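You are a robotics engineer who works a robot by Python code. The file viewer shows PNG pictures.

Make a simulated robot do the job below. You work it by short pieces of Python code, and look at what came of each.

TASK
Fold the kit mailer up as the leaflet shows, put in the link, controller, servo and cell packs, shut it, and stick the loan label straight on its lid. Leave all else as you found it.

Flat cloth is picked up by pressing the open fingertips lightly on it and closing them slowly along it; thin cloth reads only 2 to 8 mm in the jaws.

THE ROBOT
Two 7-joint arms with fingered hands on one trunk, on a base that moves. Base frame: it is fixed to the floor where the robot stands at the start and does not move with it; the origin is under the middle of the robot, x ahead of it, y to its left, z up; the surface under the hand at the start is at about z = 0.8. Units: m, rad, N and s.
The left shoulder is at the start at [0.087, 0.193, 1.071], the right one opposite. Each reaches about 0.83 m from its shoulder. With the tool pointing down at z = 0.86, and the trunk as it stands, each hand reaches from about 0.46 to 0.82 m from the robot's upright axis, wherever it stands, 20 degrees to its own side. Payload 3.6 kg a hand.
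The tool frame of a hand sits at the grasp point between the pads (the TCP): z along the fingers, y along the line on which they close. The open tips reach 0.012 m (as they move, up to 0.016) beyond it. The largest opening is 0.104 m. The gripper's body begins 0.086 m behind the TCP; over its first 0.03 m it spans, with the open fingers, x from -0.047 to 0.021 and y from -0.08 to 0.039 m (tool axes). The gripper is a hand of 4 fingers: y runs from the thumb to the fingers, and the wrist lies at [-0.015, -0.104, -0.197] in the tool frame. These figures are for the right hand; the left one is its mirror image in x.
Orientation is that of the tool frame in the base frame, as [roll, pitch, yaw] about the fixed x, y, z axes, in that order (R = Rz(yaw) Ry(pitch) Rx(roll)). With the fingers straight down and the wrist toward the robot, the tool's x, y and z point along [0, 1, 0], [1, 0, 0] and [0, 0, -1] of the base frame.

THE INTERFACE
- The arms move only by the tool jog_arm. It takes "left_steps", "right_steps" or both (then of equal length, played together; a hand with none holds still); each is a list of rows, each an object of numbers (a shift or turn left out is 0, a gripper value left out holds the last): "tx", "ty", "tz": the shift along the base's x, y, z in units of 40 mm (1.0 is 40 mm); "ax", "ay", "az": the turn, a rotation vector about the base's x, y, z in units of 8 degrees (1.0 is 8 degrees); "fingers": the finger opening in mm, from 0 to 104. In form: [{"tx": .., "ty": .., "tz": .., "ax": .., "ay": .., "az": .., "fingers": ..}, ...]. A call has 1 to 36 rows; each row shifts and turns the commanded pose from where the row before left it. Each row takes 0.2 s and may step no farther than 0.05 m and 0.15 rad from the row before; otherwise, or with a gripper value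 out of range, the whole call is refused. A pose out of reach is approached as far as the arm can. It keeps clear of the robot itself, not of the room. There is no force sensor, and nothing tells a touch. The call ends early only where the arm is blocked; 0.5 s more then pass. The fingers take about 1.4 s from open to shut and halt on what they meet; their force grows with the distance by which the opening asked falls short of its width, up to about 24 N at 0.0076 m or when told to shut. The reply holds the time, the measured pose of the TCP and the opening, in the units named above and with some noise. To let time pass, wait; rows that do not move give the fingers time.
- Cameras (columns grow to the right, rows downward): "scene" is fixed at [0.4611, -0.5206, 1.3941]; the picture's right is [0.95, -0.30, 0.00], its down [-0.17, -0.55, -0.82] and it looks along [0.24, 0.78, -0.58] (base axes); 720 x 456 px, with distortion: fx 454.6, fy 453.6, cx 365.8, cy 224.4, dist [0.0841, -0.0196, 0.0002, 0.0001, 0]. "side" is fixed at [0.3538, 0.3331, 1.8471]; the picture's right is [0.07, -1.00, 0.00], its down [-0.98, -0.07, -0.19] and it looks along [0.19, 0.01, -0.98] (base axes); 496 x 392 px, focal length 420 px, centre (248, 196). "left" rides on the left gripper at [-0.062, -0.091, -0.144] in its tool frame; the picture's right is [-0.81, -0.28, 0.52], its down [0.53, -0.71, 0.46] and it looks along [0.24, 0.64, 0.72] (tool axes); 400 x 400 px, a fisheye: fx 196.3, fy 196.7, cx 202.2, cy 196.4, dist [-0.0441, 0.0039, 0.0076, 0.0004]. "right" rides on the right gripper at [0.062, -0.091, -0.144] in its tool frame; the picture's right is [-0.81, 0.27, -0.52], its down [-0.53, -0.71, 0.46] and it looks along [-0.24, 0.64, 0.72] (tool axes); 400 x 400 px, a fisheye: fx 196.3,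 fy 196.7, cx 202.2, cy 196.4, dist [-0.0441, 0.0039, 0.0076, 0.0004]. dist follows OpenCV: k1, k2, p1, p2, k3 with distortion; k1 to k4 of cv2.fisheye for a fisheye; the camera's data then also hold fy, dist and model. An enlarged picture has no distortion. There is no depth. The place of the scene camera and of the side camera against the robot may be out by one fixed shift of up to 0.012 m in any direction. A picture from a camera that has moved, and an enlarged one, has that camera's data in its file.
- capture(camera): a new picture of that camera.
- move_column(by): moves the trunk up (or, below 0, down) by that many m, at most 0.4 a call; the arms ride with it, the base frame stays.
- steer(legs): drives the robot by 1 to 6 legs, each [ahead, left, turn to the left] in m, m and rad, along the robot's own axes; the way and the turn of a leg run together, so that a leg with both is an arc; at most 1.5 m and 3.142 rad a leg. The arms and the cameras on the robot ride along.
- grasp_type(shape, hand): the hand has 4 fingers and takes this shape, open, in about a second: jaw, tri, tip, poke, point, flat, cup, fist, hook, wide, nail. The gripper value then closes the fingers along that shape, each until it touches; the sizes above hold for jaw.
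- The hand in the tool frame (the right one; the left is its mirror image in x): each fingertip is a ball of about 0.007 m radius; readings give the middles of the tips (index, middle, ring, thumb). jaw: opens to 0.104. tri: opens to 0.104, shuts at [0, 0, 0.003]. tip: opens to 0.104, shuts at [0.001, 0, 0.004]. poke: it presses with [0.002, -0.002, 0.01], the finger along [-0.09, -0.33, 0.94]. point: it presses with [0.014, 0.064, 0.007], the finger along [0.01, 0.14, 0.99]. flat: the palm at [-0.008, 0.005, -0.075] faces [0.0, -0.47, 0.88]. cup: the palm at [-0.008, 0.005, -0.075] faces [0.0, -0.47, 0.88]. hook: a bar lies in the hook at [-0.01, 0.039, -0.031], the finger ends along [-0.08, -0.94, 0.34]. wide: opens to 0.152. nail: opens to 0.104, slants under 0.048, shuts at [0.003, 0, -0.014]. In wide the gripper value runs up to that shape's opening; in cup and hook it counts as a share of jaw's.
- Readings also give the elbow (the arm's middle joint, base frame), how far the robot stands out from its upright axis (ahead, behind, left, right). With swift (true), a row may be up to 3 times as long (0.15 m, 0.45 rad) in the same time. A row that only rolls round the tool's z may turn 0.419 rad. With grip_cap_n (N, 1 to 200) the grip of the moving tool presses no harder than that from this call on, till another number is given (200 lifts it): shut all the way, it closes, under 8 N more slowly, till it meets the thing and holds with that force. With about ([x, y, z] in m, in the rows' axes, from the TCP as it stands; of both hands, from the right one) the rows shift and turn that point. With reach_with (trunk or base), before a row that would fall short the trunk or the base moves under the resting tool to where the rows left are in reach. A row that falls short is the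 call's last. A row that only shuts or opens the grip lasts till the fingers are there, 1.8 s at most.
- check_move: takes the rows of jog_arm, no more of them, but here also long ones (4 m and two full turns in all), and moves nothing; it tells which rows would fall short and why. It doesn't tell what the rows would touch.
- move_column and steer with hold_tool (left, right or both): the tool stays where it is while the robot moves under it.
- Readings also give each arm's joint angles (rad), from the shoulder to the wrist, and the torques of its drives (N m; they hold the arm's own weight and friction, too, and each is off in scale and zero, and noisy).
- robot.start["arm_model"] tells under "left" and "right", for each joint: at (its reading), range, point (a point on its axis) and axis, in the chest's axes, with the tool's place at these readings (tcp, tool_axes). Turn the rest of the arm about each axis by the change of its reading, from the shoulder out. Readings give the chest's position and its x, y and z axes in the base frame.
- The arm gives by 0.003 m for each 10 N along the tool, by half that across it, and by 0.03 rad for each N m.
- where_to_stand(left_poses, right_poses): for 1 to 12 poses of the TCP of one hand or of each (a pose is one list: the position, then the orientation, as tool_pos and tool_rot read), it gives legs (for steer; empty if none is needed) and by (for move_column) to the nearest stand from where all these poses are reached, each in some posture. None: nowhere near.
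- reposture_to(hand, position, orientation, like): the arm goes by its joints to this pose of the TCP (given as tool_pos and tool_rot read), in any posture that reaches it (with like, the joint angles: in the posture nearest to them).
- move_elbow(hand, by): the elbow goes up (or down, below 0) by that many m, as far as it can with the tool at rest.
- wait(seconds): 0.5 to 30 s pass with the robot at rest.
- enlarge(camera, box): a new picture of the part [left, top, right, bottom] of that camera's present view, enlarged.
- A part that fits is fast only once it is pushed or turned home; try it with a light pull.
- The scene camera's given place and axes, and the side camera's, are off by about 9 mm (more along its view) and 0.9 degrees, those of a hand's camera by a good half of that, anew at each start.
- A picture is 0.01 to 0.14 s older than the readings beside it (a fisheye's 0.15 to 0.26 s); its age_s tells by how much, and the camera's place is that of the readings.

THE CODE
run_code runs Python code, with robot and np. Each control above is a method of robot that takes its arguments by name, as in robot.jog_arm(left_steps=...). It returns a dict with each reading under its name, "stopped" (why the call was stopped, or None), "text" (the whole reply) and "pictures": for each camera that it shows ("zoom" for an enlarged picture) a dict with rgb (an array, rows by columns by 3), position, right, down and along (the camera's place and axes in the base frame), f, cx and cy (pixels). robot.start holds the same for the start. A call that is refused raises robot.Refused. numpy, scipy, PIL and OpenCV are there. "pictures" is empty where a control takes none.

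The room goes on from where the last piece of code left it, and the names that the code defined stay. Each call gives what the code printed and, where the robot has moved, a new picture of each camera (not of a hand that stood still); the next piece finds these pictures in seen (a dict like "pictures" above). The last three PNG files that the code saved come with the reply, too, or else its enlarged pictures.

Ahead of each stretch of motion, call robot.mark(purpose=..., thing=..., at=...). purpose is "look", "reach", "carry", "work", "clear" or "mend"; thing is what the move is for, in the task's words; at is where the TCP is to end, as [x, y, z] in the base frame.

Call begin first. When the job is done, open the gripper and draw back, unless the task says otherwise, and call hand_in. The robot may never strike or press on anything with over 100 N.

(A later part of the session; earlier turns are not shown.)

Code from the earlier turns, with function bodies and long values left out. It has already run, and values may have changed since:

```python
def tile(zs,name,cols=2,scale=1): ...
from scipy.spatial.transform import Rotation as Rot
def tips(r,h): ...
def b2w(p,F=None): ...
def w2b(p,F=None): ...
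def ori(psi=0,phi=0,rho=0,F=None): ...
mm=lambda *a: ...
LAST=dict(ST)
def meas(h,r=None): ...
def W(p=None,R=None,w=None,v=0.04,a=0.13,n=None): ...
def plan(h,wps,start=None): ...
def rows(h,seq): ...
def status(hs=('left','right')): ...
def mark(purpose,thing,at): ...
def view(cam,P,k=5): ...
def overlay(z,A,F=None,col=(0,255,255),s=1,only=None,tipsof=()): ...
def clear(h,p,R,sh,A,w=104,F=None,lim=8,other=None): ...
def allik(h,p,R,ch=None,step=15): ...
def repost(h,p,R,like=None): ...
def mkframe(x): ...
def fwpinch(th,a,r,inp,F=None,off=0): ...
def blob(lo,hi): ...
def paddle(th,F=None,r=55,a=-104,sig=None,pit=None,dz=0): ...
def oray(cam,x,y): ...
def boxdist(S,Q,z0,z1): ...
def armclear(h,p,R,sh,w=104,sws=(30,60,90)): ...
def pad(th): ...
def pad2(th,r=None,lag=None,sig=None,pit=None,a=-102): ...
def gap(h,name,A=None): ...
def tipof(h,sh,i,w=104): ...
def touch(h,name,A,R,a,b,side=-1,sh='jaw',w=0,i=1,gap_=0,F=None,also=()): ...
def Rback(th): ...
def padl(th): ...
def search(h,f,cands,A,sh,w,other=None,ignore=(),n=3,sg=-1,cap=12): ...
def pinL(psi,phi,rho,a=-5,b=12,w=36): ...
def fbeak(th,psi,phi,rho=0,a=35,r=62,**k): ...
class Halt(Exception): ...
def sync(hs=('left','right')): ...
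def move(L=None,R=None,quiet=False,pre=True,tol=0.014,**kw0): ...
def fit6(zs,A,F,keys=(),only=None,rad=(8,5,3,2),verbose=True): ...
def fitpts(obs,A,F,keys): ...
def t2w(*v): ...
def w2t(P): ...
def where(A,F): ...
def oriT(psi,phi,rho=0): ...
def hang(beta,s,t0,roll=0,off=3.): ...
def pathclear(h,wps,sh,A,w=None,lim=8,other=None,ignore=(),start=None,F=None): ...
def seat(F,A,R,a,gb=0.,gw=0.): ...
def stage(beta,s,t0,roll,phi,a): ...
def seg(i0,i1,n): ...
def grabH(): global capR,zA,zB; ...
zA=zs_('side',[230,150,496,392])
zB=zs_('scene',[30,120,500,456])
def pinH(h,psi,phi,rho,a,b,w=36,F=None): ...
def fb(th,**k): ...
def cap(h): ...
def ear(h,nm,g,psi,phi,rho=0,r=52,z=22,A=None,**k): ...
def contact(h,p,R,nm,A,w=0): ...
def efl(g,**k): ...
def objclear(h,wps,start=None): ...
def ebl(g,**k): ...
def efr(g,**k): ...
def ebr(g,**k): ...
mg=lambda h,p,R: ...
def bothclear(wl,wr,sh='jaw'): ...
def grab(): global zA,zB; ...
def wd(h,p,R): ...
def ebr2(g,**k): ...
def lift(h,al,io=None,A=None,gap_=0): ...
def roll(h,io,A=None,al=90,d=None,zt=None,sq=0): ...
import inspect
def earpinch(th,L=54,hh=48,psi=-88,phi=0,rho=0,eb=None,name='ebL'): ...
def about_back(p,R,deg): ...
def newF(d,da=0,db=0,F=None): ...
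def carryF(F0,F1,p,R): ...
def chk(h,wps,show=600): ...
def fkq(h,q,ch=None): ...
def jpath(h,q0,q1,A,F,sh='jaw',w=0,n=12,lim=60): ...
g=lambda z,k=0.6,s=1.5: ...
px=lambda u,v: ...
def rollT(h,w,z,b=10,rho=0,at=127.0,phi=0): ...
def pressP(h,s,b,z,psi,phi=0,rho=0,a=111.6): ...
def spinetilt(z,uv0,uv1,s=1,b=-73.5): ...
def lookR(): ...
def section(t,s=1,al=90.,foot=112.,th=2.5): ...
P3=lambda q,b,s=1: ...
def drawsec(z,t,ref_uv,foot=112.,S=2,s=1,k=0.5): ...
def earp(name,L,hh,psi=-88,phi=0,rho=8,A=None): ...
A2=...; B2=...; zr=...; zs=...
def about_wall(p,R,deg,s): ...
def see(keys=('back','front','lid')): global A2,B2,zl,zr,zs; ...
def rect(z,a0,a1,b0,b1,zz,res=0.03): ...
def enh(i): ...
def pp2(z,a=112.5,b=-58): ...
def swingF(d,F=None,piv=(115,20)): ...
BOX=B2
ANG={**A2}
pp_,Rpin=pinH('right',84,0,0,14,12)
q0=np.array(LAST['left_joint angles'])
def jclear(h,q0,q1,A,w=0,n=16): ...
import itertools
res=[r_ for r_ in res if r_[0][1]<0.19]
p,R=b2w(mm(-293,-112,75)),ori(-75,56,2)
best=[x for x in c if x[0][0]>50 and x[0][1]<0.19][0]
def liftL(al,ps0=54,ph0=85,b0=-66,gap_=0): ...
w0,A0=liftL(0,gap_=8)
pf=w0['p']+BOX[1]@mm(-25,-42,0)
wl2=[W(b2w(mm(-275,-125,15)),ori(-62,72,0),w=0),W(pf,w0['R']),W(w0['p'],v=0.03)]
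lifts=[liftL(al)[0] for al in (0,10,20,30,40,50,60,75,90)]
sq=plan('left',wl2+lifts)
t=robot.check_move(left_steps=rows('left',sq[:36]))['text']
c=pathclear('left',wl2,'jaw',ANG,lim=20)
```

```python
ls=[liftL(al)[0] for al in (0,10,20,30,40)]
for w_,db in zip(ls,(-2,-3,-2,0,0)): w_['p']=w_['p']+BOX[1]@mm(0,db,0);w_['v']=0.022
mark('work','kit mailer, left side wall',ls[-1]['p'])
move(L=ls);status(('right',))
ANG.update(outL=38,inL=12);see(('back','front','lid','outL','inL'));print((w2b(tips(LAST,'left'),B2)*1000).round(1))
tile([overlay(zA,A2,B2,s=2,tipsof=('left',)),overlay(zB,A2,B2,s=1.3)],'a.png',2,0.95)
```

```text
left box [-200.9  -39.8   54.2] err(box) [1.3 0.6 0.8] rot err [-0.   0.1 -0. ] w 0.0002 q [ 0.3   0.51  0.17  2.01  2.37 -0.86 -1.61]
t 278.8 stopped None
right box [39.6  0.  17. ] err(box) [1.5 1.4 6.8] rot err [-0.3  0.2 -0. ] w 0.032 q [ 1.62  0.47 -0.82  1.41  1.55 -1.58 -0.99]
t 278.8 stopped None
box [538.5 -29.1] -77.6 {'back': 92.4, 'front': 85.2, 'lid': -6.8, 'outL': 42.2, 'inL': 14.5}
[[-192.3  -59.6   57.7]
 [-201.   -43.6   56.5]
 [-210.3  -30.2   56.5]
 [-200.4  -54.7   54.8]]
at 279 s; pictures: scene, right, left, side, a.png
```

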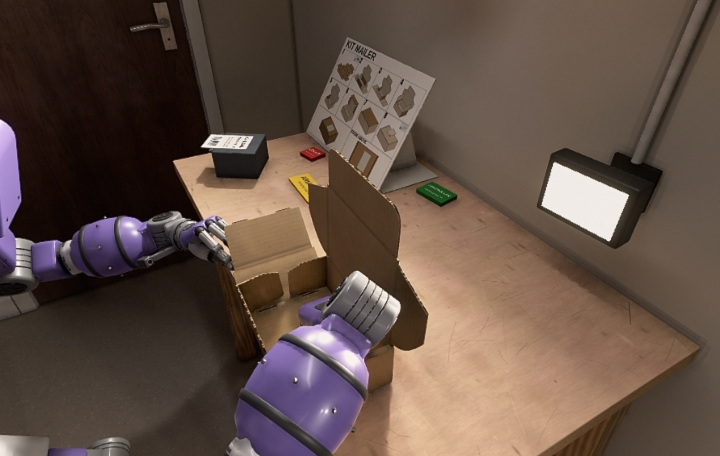

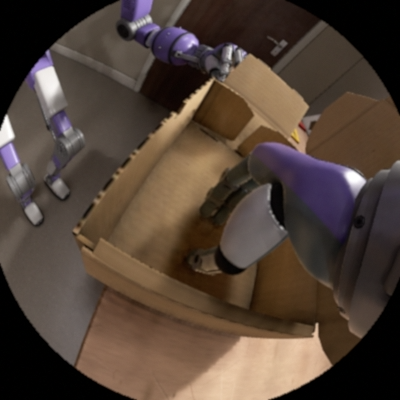

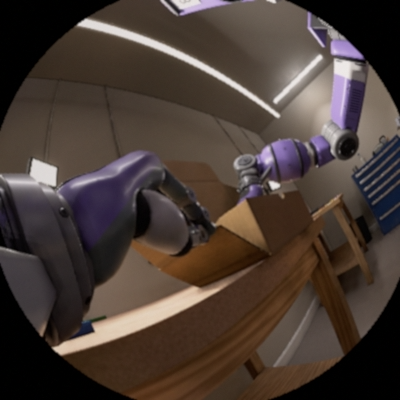

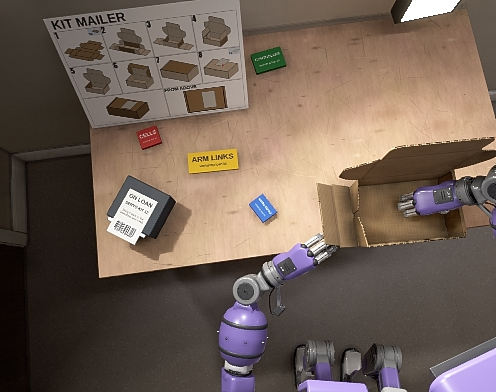

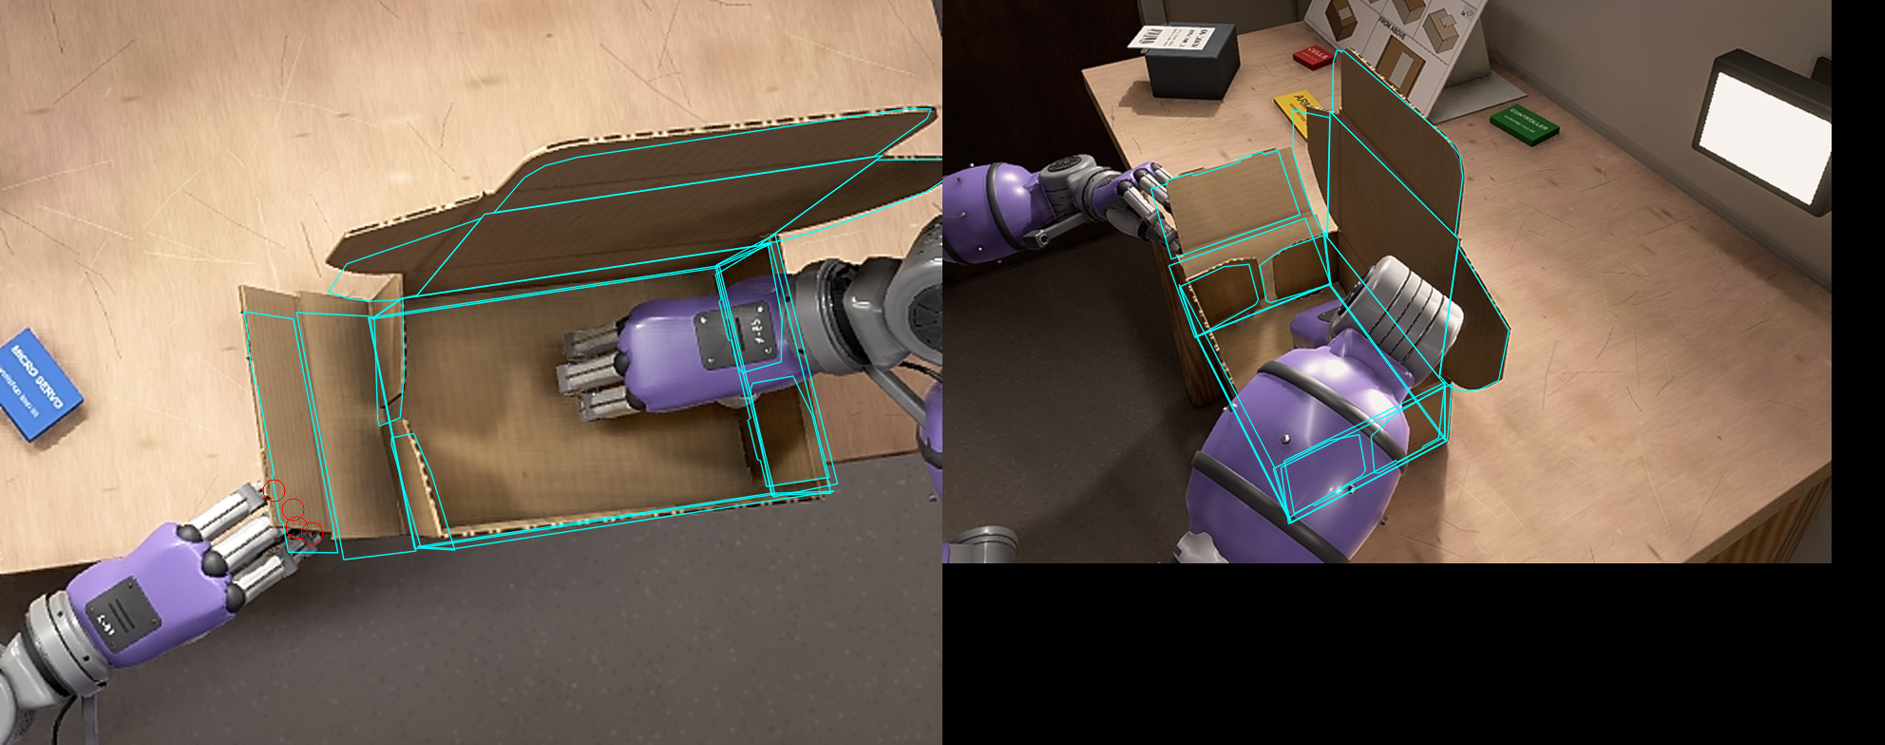

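```python
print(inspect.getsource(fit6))
A3={**ANG,'back':90,'lid':-0.8,'front':84,'outL':38,'inL':14}
F0_=mkframe([0.546,-0.028,np.radians(-81.0)])
out=fit6(zs+[zr],A3,F0_,keys=('outL','inL'),rad=(12,8,5,3,2))
A2,B2=out[0],out[1];print(np.degrees(Rot.from_matrix(B2[1]).as_euler('zyx')).round(1),B2[0].round(4),(w2b(tips(LAST,'left'),B2)*1000).round(1),(w2b(tips(LAST,'right'),B2)*1000).round(1))
tile([overlay(zA,A2,B2,s=2,tipsof=('left',)),overlay(zB,A2,B2,s=1.3)],'a.png',2,0.95)
```

```text
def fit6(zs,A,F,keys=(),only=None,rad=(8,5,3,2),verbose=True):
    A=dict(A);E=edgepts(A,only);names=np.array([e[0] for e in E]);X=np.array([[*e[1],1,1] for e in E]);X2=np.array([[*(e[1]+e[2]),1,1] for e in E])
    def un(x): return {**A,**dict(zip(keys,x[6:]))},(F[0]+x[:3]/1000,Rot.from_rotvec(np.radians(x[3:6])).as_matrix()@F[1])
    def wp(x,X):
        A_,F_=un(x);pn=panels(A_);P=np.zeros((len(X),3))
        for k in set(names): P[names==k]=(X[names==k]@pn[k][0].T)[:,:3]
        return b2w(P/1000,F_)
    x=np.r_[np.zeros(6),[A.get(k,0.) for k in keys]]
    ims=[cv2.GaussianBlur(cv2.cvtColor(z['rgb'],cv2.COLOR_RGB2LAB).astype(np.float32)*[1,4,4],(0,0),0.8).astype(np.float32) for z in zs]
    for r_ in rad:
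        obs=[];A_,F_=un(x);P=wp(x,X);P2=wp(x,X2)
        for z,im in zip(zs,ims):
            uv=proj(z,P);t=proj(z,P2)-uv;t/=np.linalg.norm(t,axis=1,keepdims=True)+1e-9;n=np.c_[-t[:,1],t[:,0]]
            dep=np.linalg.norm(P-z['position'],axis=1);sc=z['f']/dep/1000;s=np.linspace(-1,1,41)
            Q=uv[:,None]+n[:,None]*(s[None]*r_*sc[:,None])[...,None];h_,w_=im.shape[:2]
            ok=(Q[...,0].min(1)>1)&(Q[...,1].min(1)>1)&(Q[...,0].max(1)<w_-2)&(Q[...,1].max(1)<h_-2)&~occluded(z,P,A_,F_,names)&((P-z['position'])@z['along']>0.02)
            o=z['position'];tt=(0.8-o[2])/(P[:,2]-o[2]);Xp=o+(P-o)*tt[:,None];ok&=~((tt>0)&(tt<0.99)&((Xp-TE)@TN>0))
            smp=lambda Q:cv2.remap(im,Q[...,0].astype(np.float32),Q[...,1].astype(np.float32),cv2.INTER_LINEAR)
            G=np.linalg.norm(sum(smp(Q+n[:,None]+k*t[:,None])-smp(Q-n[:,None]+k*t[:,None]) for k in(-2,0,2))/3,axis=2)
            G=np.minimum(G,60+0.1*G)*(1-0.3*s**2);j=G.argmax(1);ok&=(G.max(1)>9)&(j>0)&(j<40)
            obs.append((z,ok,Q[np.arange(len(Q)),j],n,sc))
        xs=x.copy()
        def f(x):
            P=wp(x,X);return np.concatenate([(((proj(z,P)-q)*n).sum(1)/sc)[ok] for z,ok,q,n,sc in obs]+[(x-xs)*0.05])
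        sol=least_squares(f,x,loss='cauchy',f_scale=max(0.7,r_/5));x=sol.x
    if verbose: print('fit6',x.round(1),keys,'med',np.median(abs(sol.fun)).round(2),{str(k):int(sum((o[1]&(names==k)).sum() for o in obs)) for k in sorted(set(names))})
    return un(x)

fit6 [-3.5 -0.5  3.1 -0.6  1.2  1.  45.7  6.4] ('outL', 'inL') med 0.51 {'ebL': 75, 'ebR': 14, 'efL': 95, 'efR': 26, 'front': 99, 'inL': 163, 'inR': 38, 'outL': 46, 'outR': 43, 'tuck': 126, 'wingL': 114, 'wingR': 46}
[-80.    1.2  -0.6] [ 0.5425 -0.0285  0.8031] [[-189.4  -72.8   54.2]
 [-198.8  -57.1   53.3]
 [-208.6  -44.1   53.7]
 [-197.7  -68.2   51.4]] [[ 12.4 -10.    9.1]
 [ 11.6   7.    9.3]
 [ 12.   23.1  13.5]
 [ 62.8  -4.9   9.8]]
at 279 s; pictures: a.png
```

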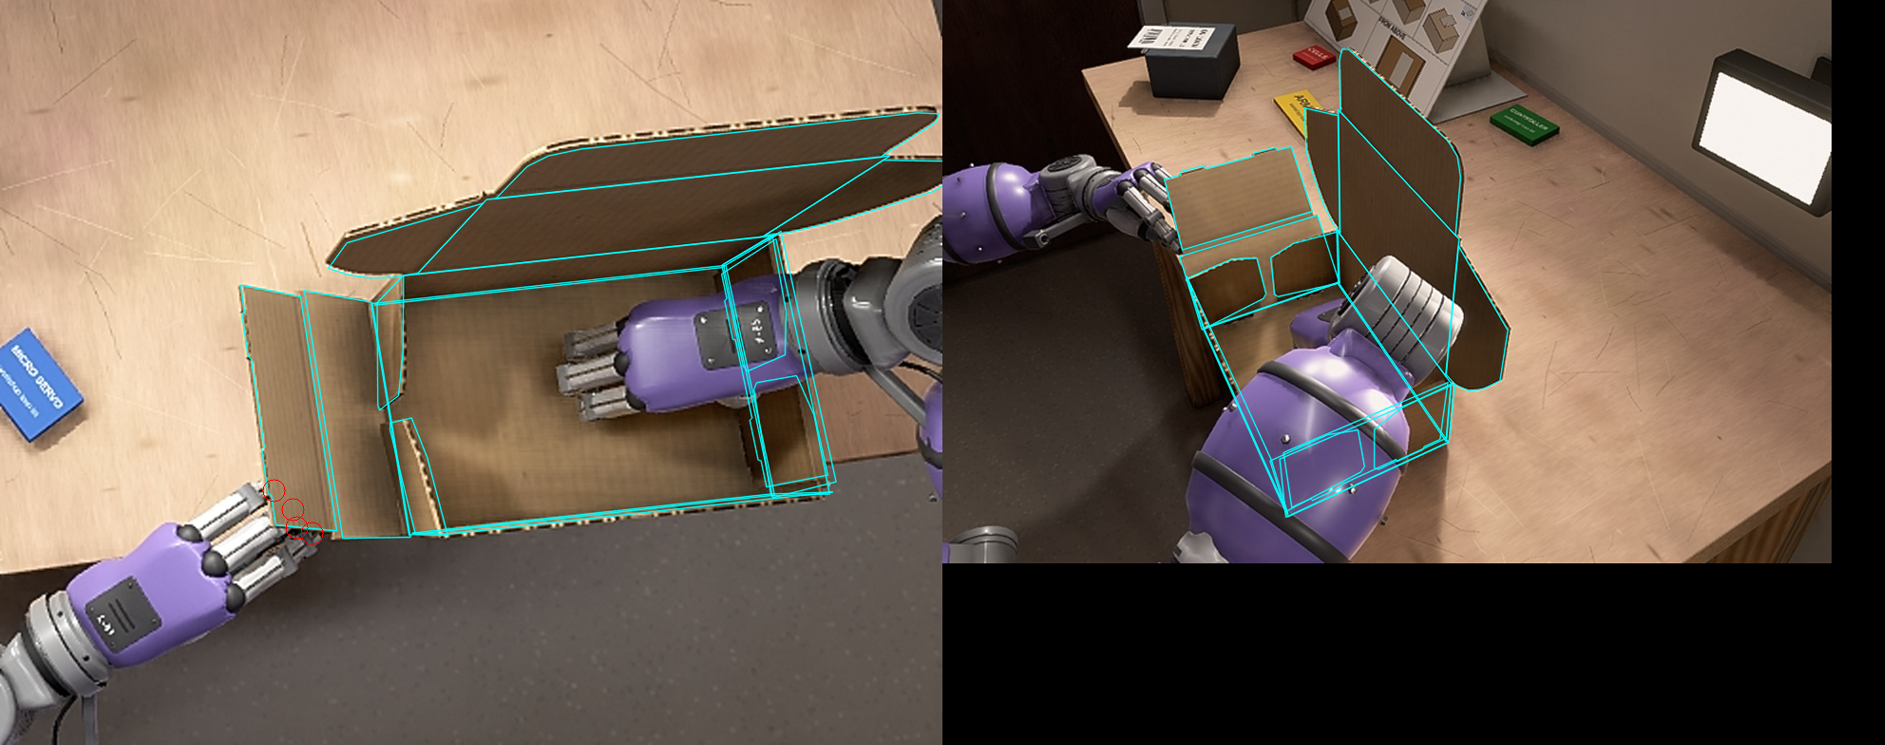

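```python
BOX=mkframe([0.5425,-0.0285,np.radians(-80.0)]);ANG.update(back=90,lid=-0.8,front=84)
def liftL2(al,bm):
    f=lambda v:float(np.interp(al,[45,60,75,90],v))
    io=f([7,12,16,20]);A={**ANG,'outL':al,'inL':io};w=f([0,14,36,52])
    R=ori(-f([66,76,84,88]),f([70,68,68,68]))
    p,R=touch('left','inL',A,R,-f([214,230,245,252]),bm,-1,'jaw',w,1,also=('outL',))
    return W(p,R,w=w,v=0.025),A
def rollL(io,b,**k):
    w_,A=roll('left',io,**k);w_['p']=w_['p']+BOX[1]@mm(0,b+11,0);w_['v']=0.02;return w_,A
seq=[liftL2(52,-54),liftL2(62,-49),liftL2(75,-44),liftL2(89,-40),rollL(35,-50),rollL(55,-49),rollL(75,-48),rollL(95,-47),rollL(120,-46)]
oth=('right',*meas('right'),'jaw',36)
for w_,A in seq: print(A['outL'],A['inL'],(w2b(w_['p'])*1000).round(0),round(w_['w']),mg('left',w_['p'],w_['R']),round(wd('left',w_['p'],w_['R']),2),{k:v for k,v in clear('left',w_['p'],w_['R'],'jaw',{**A,'efL':90,'ebL':90},w=w_['w'],lim=8,other=oth).items() if k[0] not in('inL',)})
sq=plan('left',[s[0] for s in seq]);print(len(sq));t=robot.check_move(left_steps=rows('left',sq[:36]))['text'];print(t[:t.find('fingertips')][:400])
```

```text
52 9.333333333333332 [-193.  -67.   70.] 7 0.53 0.38 {}
62 12.533333333333333 [-183.  -62.   88.] 17 0.57 0.39 {}
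75 16.0 [-159.  -56.  104.] 36 0.64 0.4 {}
89 19.733333333333334 [-126.  -51.  106.] 51 0.67 0.41 {}
90 35 [-114.  -50.  101.] 57 0.69 0.41 {('efL', 3): 3.8, ('outL', 3): 1.3}
90 55 [-105.  -49.   96.] 58 0.61 0.4 {('efL', 3): 3.4, ('outL', 3): 0.9}
90 75 [-99. -48.  88.] 57 0.56 0.39 {('efL', 3): 3.6, ('outL', 3): 1.1}
90 95 [-96. -47.  78.] 55 0.55 0.38 {('efL', 3): 3.7, ('outL', 3): 1.2}
90 120 [-97. -46.  61.] 49 0.56 0.39 {('efL', 3): 3.1, ('outL', 3): 0.6, ('outL', 13): 7.2}
15
every row is in reach
left
at 279 s; pictures: scene, side
```

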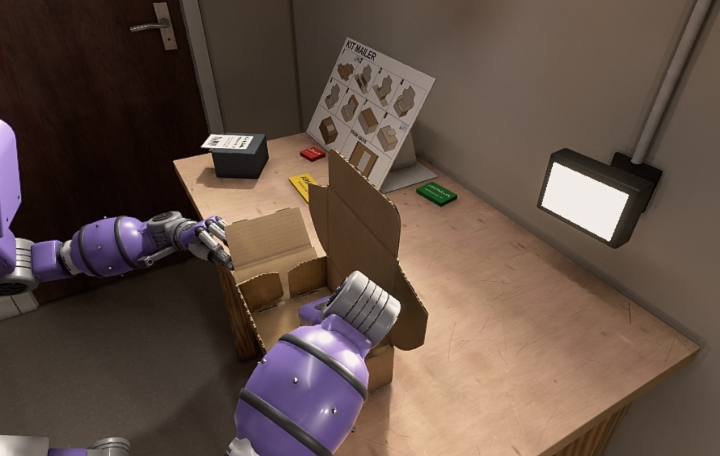

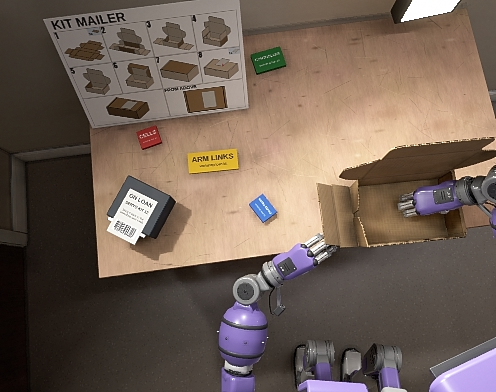

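```python
mark('work','kit mailer, left side wall',seq[3][0]['p'])
move(L=[s[0] for s in seq[:4]]);status(('right',))
zs=grab();zl=cap('left');zr=cap('right')
A2,B2=fit6(zs+[zr],{**ANG,'outL':85,'inL':22,'efL':88,'ebL':88},BOX,keys=('outL','inL','front'),rad=(12,8,5,3,2))
print(np.degrees(Rot.from_matrix(B2[1]).as_euler('zyx')).round(1),B2[0].round(4),(w2b(tips(LAST,'left'),B2)*1000).round(1),(w2b(tips(LAST,'right'),B2)*1000).round(1))
tile([overlay(zA,A2,B2,s=2,tipsof=('left',)),overlay(zB,A2,B2,s=1.3)],'a.png',2,0.95)
```

```text
left box [-126.7  -52.2  106.3] err(box) [-0.5 -0.8  0.7] rot err [ 0.1 -0.1  0.2] w 0.0525 q [ 0.78  0.63 -0.16  1.84  2.38 -1.01 -1.39]
t 280.6 stopped None
right box [38.3 -5.9 14.9] err(box) [ 2.5 -0.5  4.7] rot err [-0.4 -0.   0. ] w 0.035 q [ 1.62  0.47 -0.82  1.41  1.54 -1.58 -1.  ]
t 280.6 stopped None
fit6 [ 0.7 -0.9  2.8 -0.6  1.1  0.2 86.5 24.4 82.9] ('outL', 'inL', 'front') med 0.52 {'ebL': 43, 'ebR': 13, 'efL': 61, 'efR': 24, 'front': 95, 'inL': 133, 'inR': 38, 'outL': 40, 'outR': 43, 'tuck': 126, 'wingL': 96, 'wingR': 45}
[-79.8   1.1  -0.6] [ 0.5432 -0.0294  0.8028] [[-109.   -60.   142.6]
 [-112.1  -42.7  131.6]
 [-116.3  -27.6  134.5]
 [-136.3  -54.7   71.9]] [[ 14.3 -12.7   7.6]
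 [ 13.2   4.1   7.8]
 [ 12.1  20.5  11.4]
 [ 60.5  -6.7   9.2]]
at 281 s; pictures: scene, left, side, a.png
```

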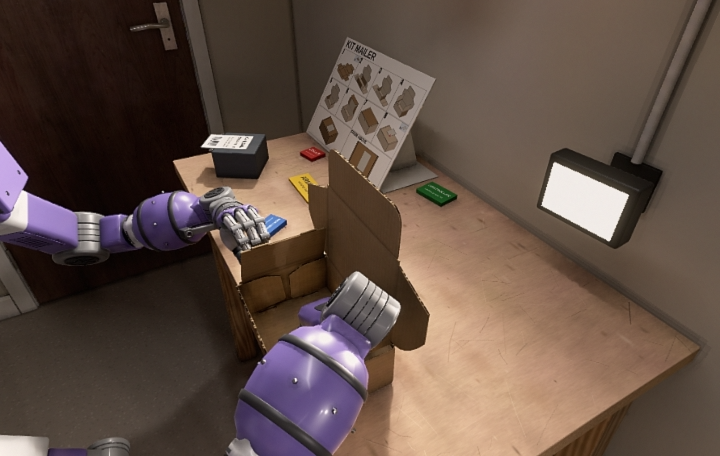

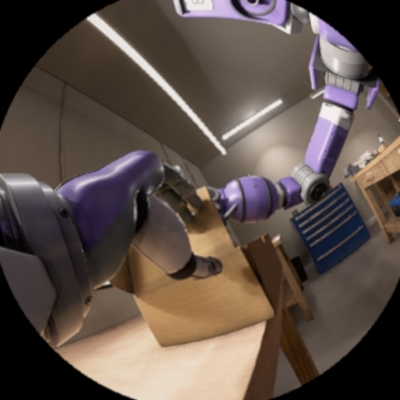

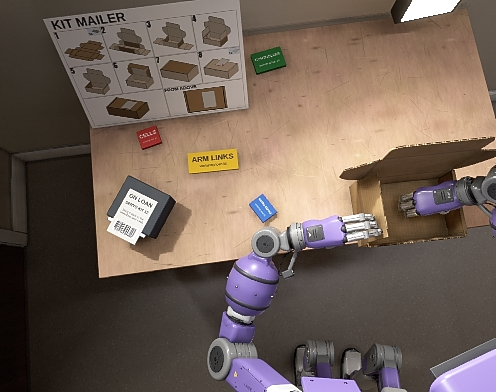

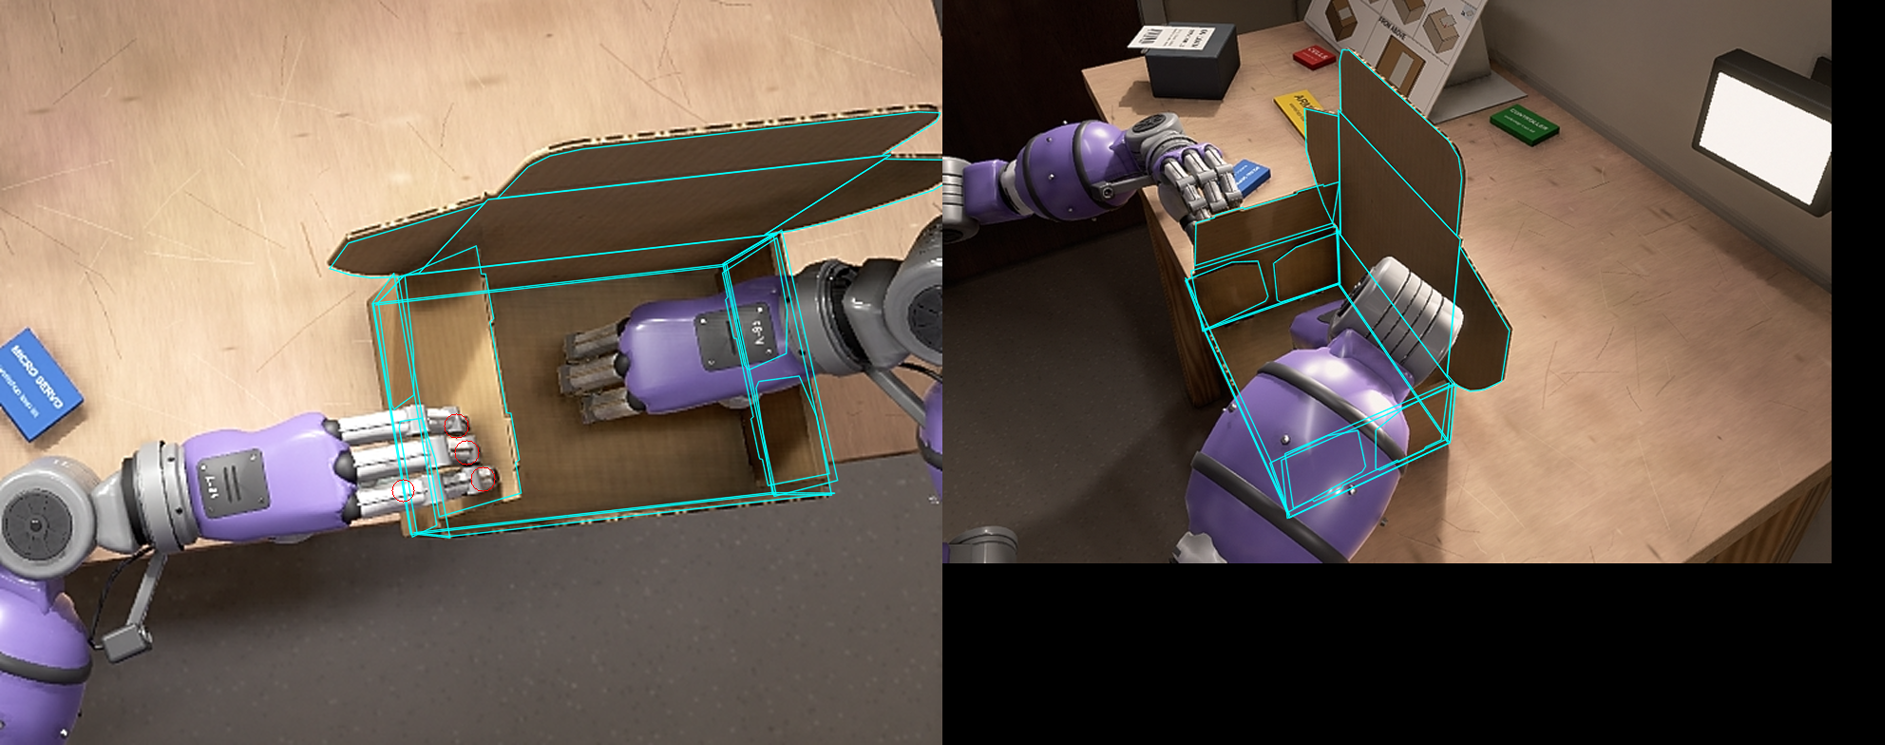

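```python
BOX=mkframe([0.5432,-0.0294,np.radians(-79.8)]);ANG.update(efL=90,ebL=90,front=83.5)
seq=[rollL(35,-50),rollL(55,-48),rollL(75,-46),rollL(95,-44),rollL(125,-42)]
for w_,A in seq: w_['p']=w_['p']+[0,0,0.002]
mark('work','kit mailer, left inner panel',seq[-1][0]['p'])
move(L=[s[0] for s in seq]);status(('right',))
zs=grab();zl=cap('left');zr=cap('right')
A2,B2=fit6(zs+[zr],{**ANG,'outL':88,'inL':120},BOX,keys=('outL','inL','front'),rad=(12,8,5,3,2))
print(np.degrees(Rot.from_matrix(B2[1]).as_euler('zyx')).round(1),B2[0].round(4),(w2b(tips(LAST,'left'),B2)*1000).round(1))
z1=view('left',b2w(mm(-116,-72,82)),6)
tile([overlay(zA,A2,B2,s=2,tipsof=('left',)),g(z1,s=2)],'a.png',2,0.95)
```

```text
left box [-100.2  -41.1   61.1] err(box) [-2.7  0.9  1.9] rot err [0.1 0.1 0.1] w 0.0466 q [ 1.48  0.8  -0.79  1.94  1.62 -1.16 -0.52]
t 283.0 stopped None
right box [36.1 -6.7 14.3] err(box) [ 1.4 -0.6  4.1] rot err [-0.4  0.2  0.1] w 0.0327 q [ 1.62  0.47 -0.82  1.41  1.55 -1.58 -1.  ]
t 283.0 stopped None
fit6 [ -1.1   3.5   1.7   0.    1.4  -0.1  92.2 117.2  83.1] ('outL', 'inL', 'front') med 0.36 {'ebL': 11, 'ebR': 10, 'efL': 10, 'efR': 6, 'front': 95, 'inL': 70, 'inR': 37, 'outL': 51, 'outR': 37, 'tuck': 126, 'wingL': 107, 'wingR': 43}
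[-79.9   1.4   0. ] [ 0.5421 -0.0259  0.8017] [[ -66.9  -48.6   60.7]
 [ -64.7  -30.5   62.1]
 [ -70.2  -15.6   64.8]
 [-125.5  -43.    48. ]]
at 283 s; pictures: scene, left, side, a.png
```

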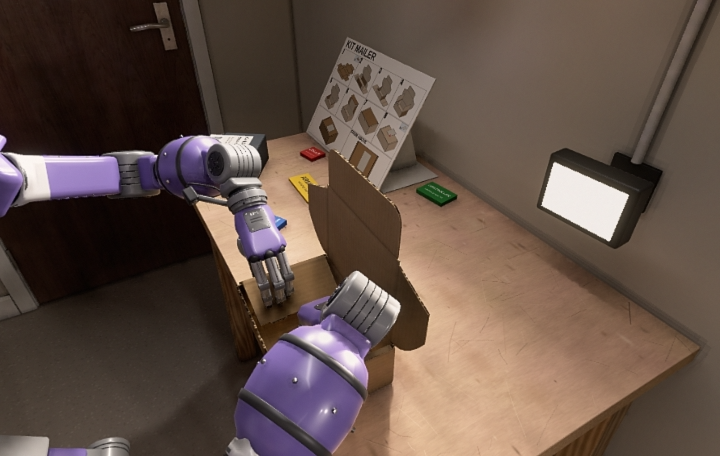

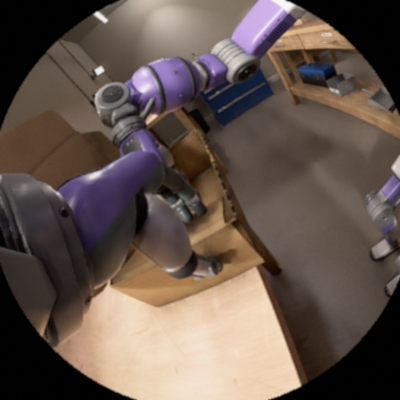

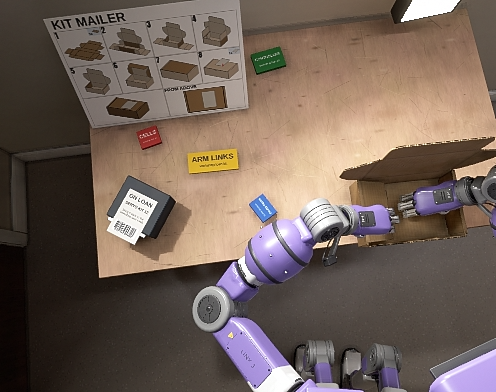

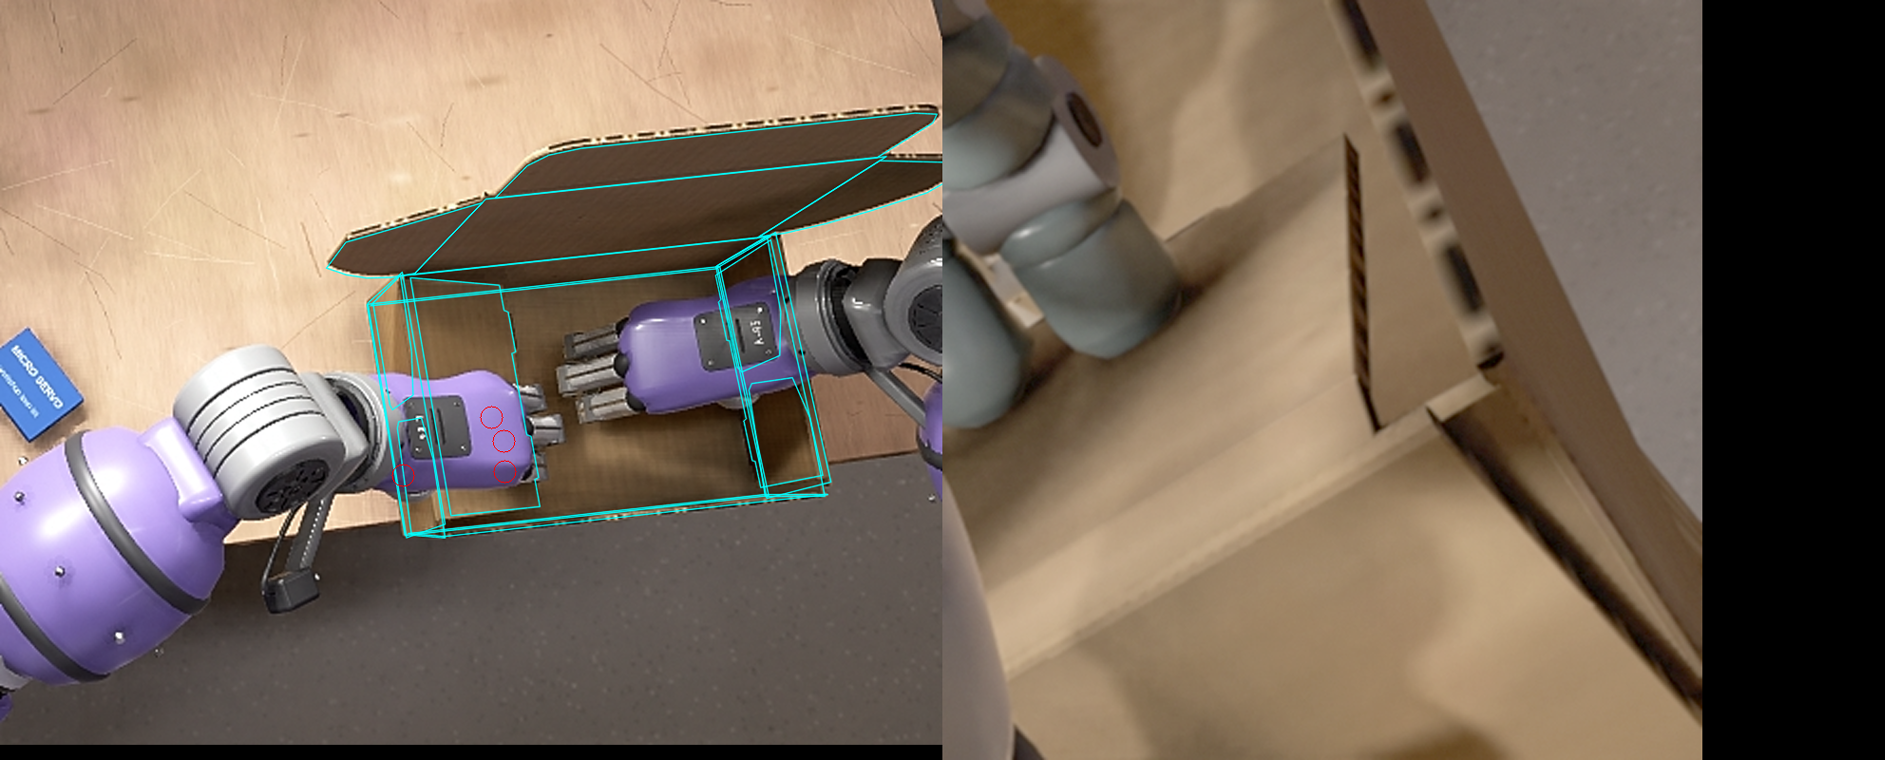

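```python
BOX=mkframe([0.5423,-0.0268,np.radians(-79.9)])
seq=[rollL(140,-41,sq=2),rollL(158,-40,sq=4)]
for w_,A in seq: w_['n']=2;print((w2b(w_['p'])*1000).round(1),round(w_['w'],1))
move(L=[s[0] for s in seq]+[W(n=1)]);status(('right',))
zs=grab();zl=cap('left');zr=cap('right')
A2,B2=fit6(zs+[zr],{**ANG,'outL':90,'inL':155},BOX,keys=('outL','inL','front'),rad=(12,8,5,3,2))
print(np.degrees(Rot.from_matrix(B2[1]).as_euler('zyx')).round(1),B2[0].round(4),(w2b(tips(LAST,'left'),B2)*1000).round(1))
z1=view('left',b2w(mm(-116,-72,82)),8);z2=view('scene',b2w(mm(-100,10,30)),6)
tile([g(z2,s=1.4),g(z1,s=2)],'a.png',2,0.95)
```

```text
[-100.5  -41.    47.6] 37.4
[-106.   -40.    38.6] 23.0
left box [-105.3  -40.4   38.5] err(box) [ 0.7 -0.4 -0.1] rot err [ 0.2 -0.2  0.3] w 0.0311 q [ 1.53  0.78 -0.87  1.92  1.53 -1.25 -0.46]
t 284.7 stopped None
right box [39.7 -5.3 14.7] err(box) [2.3 0.3 4.5] rot err [-0.3 -0.1  0. ] w 0.0361 q [ 1.62  0.47 -0.82  1.41  1.54 -1.58 -0.99]
t 284.7 stopped None
fit6 [  0.    0.7   2.    0.2   1.4   0.1  91.  155.1  84.3] ('outL', 'inL', 'front') med 0.41 {'ebL': 12, 'ebR': 15, 'efL': 9, 'efR': 10, 'front': 99, 'inL': 65, 'inR': 37, 'outL': 50, 'outR': 44, 'tuck': 125, 'wingL': 119, 'wingR': 43}
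[-79.8   1.4   0.2] [ 0.5423 -0.0261  0.802 ] [[ -83.4  -47.5   33.4]
 [ -82.7  -30.5   34. ]
 [ -83.4  -14.4   37.7]
 [-123.5  -42.4   31.3]]
at 285 s; pictures: scene, right, left, side, a.png
```

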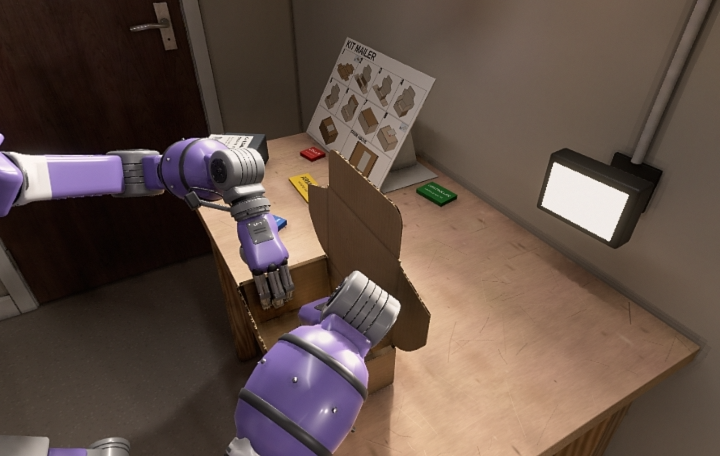

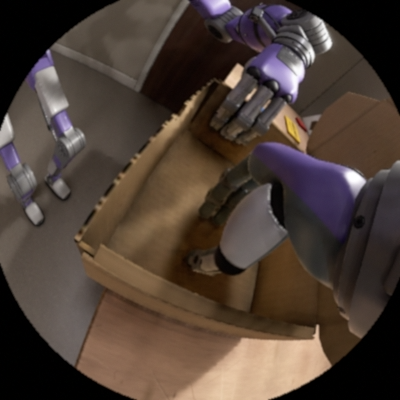

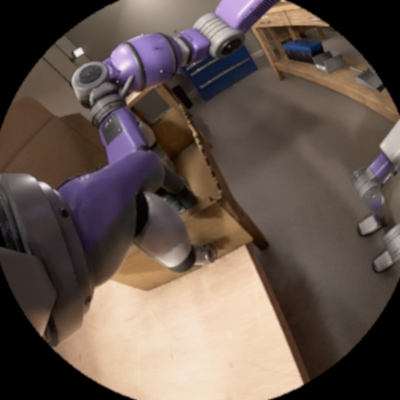

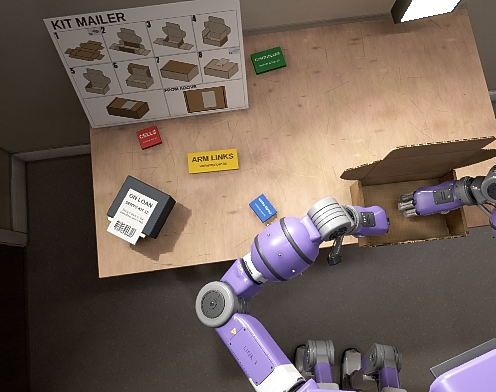

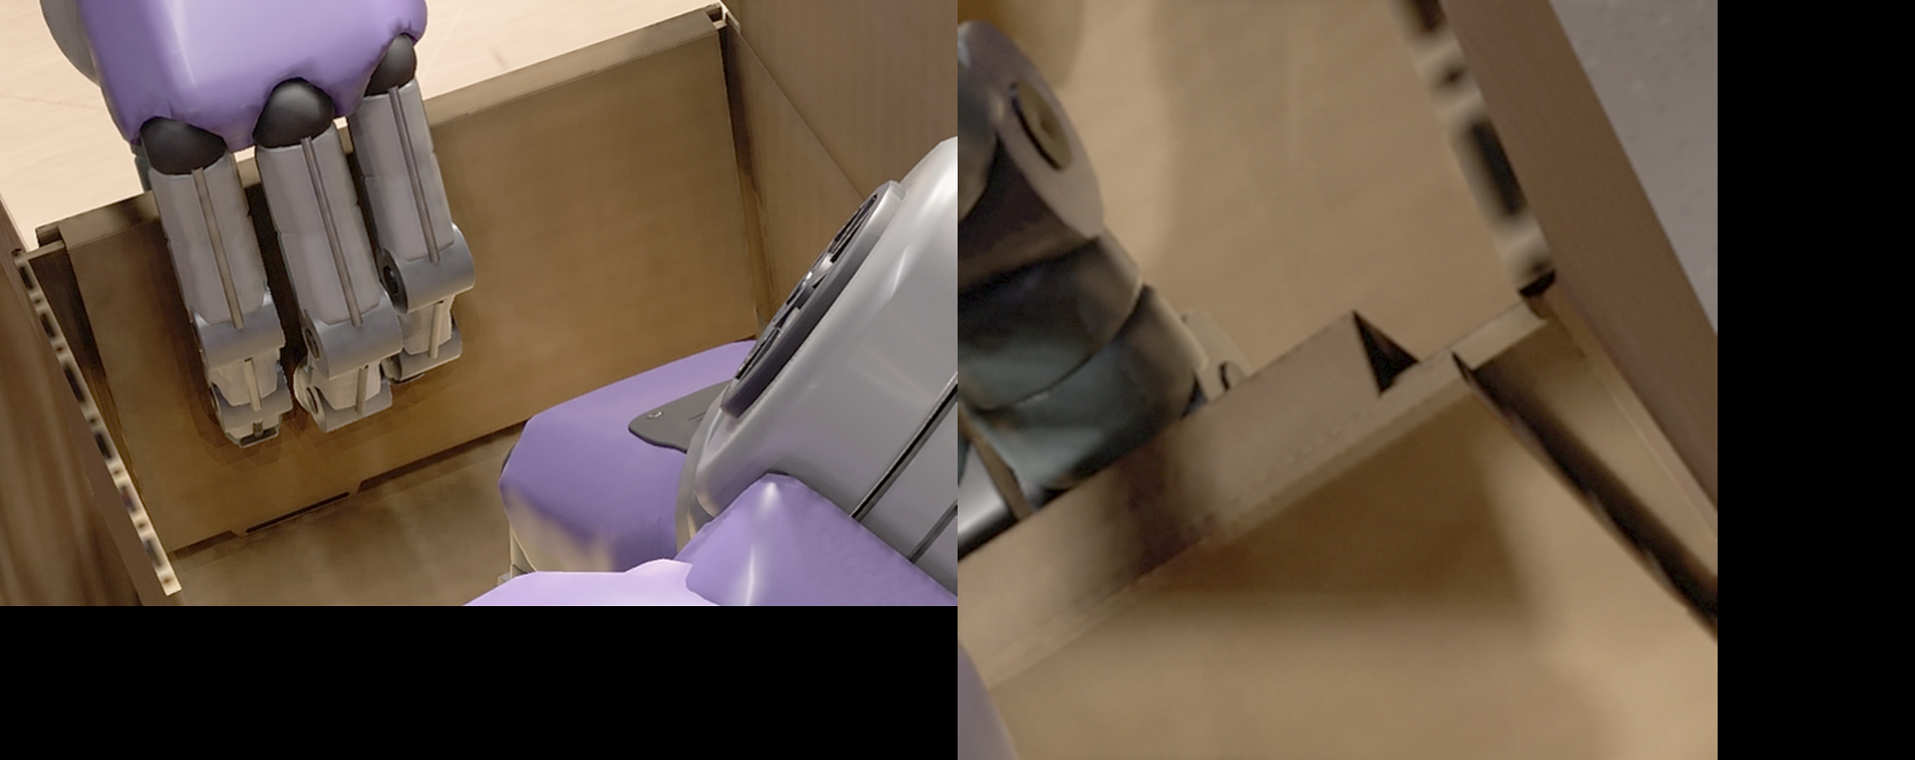

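```python
ws=[rollT('left',12,31,-41,0,at=127.5),rollT('left',2,29,-41,0,at=127.5)]
for w_ in ws: w_['n']=3;print((w2b(w_['p'])*1000).round(1))
move(L=ws+[W(n=3)]);status(('right',))
zs=grab();zl=cap('left');zr=cap('right')
A2,B2=fit6(zs+[zr],{**ANG,'outL':90,'inL':178},BOX,keys=('outL','inL','front'),rad=(12,8,5,3,2))
print(np.degrees(Rot.from_matrix(B2[1]).as_euler('zyx')).round(1),B2[0].round(4),(w2b(tips(LAST,'left'),B2)*1000).round(1))
z1=view('left',b2w(mm(-116,-72,82)),8);z2=view('scene',b2w(mm(-110,-35,5)),14)
tile([g(z2,s=1.4),g(z1,s=2)],'a.png',2,0.95)
```

```text
[-114.2  -40.7   33.8]
[-119.2  -40.7   31.8]
left box [-114.   -40.7   38.1] err(box) [ 5.2 -0.   6.3] rot err [ 0.5 -1.2 -0.1] w 0.0201 q [ 1.56  0.77 -0.89  1.92  1.51 -1.31 -0.44]
t 287.2 stopped None
right box [40.7 -4.9 14. ] err(box) [3.3 0.7 3.8] rot err [-0.3 -0.1  0. ] w 0.0369 q [ 1.62  0.47 -0.82  1.41  1.54 -1.58 -0.99]
t 287.2 stopped None
fit6 [ -1.2   2.8   1.8   0.1   1.4   0.   89.9 163.2  84.4] ('outL', 'inL', 'front') med 0.36 {'ebL': 14, 'ebR': 10, 'efL': 13, 'efR': 9, 'front': 98, 'inL': 88, 'inR': 38, 'outL': 57, 'outR': 41, 'tuck': 123, 'wingL': 119, 'wingR': 39}
[-79.9   1.4   0.1] [ 0.5411 -0.024   0.8018] [[ -93.4  -46.1   30.1]
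 [ -92.6  -29.8   32.8]
 [ -93.2  -12.9   36.3]
 [-123.5  -41.8   32.6]]
at 287 s; pictures: scene, left, side, a.png
```

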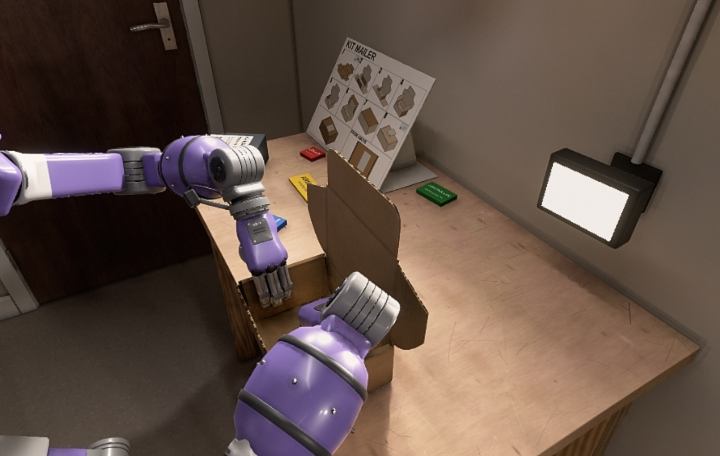

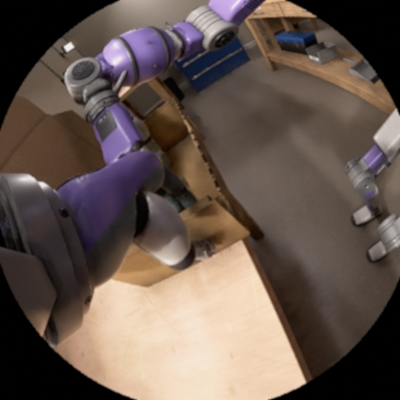

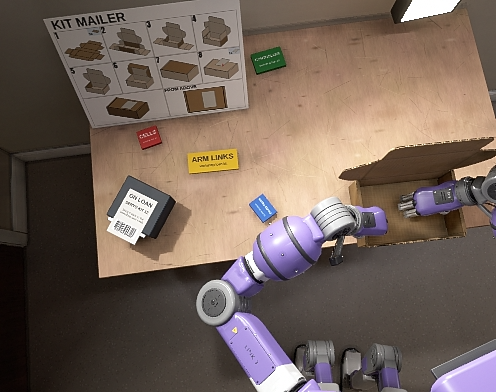

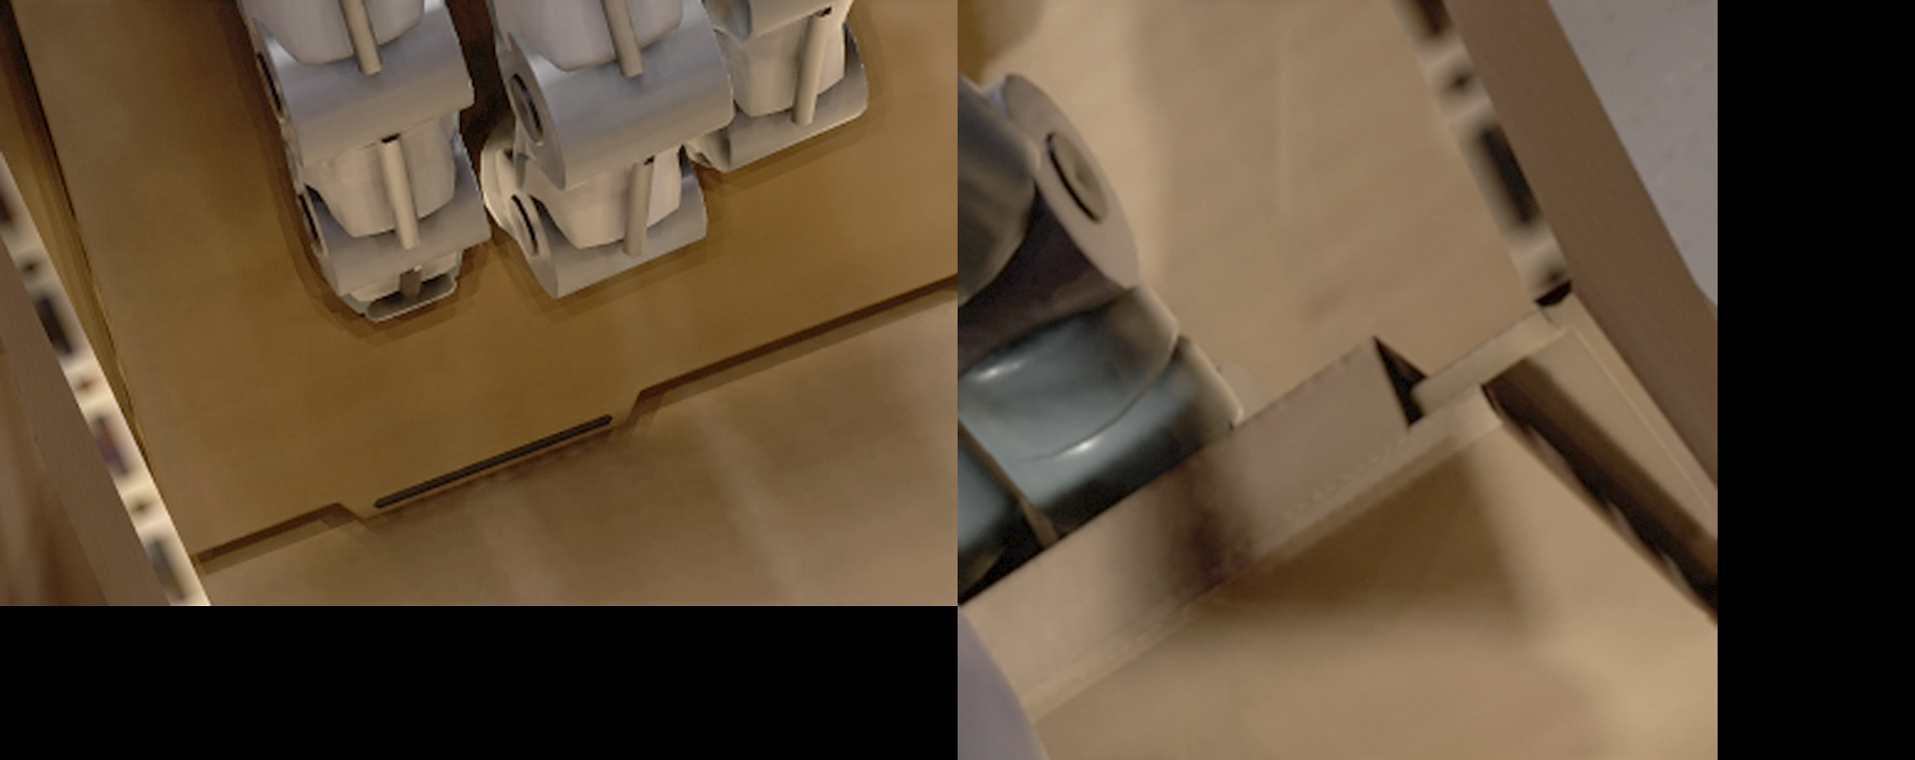

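```python
pm,_=meas('left');Rn=ori(-90,12,0)
p1=b2w(mm(-117,-41,40.5));p2=b2w(mm(-119,-41,41))
move(L=[W(p1,ori(-90,6,0),w=0,n=2),W(p2,Rn,n=2),W(n=2)]);status(('right',))
zs=grab();zl=cap('left');zr=cap('right')
A2,B2=fit6(zs+[zr],{**ANG,'outL':90,'inL':172},BOX,keys=('outL','inL','front'),rad=(12,8,5,3,2))
print(np.degrees(Rot.from_matrix(B2[1]).as_euler('zyx')).round(1),B2[0].round(4),(w2b(tips(LAST,'left'),B2)*1000).round(1))
z1=view('left',b2w(mm(-116,-72,82)),8);z2=view('scene',b2w(mm(-110,-35,5)),14)
tile([g(z2,s=1.4),g(z1,s=2)],'a.png',2,0.95)
```

```text
left box [-119.2  -40.7   39.2] err(box) [-0.2  0.3 -1.8] rot err [-0.1  0.1  0.1] w 0.0112 q [ 1.44  0.86 -0.81  1.93  1.64 -1.14 -0.59]
t 288.9 stopped None
right box [39.1 -4.2 14.7] err(box) [1.7 1.4 4.5] rot err [-0.3 -0.   0. ] w 0.0369 q [ 1.62  0.47 -0.82  1.41  1.54 -1.58 -0.99]
t 288.9 stopped None
fit6 [ -0.6   2.5   3.1   0.7   1.6   0.3  85.7 171.6  84.3] ('outL', 'inL', 'front') med 0.43 {'ebL': 22, 'ebR': 12, 'efL': 11, 'efR': 12, 'front': 99, 'inL': 61, 'inR': 38, 'outL': 38, 'outR': 44, 'tuck': 124, 'wingL': 120, 'wingR': 40}
[-79.6   1.6   0.7] [ 0.5417 -0.0243  0.8031] [[-104.7  -44.3   33.6]
 [-104.7  -29.5   33.3]
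 [-103.9  -13.6   38.6]
 [-124.7  -41.2   30.9]]
at 289 s; pictures: scene, left, side, a.png
```

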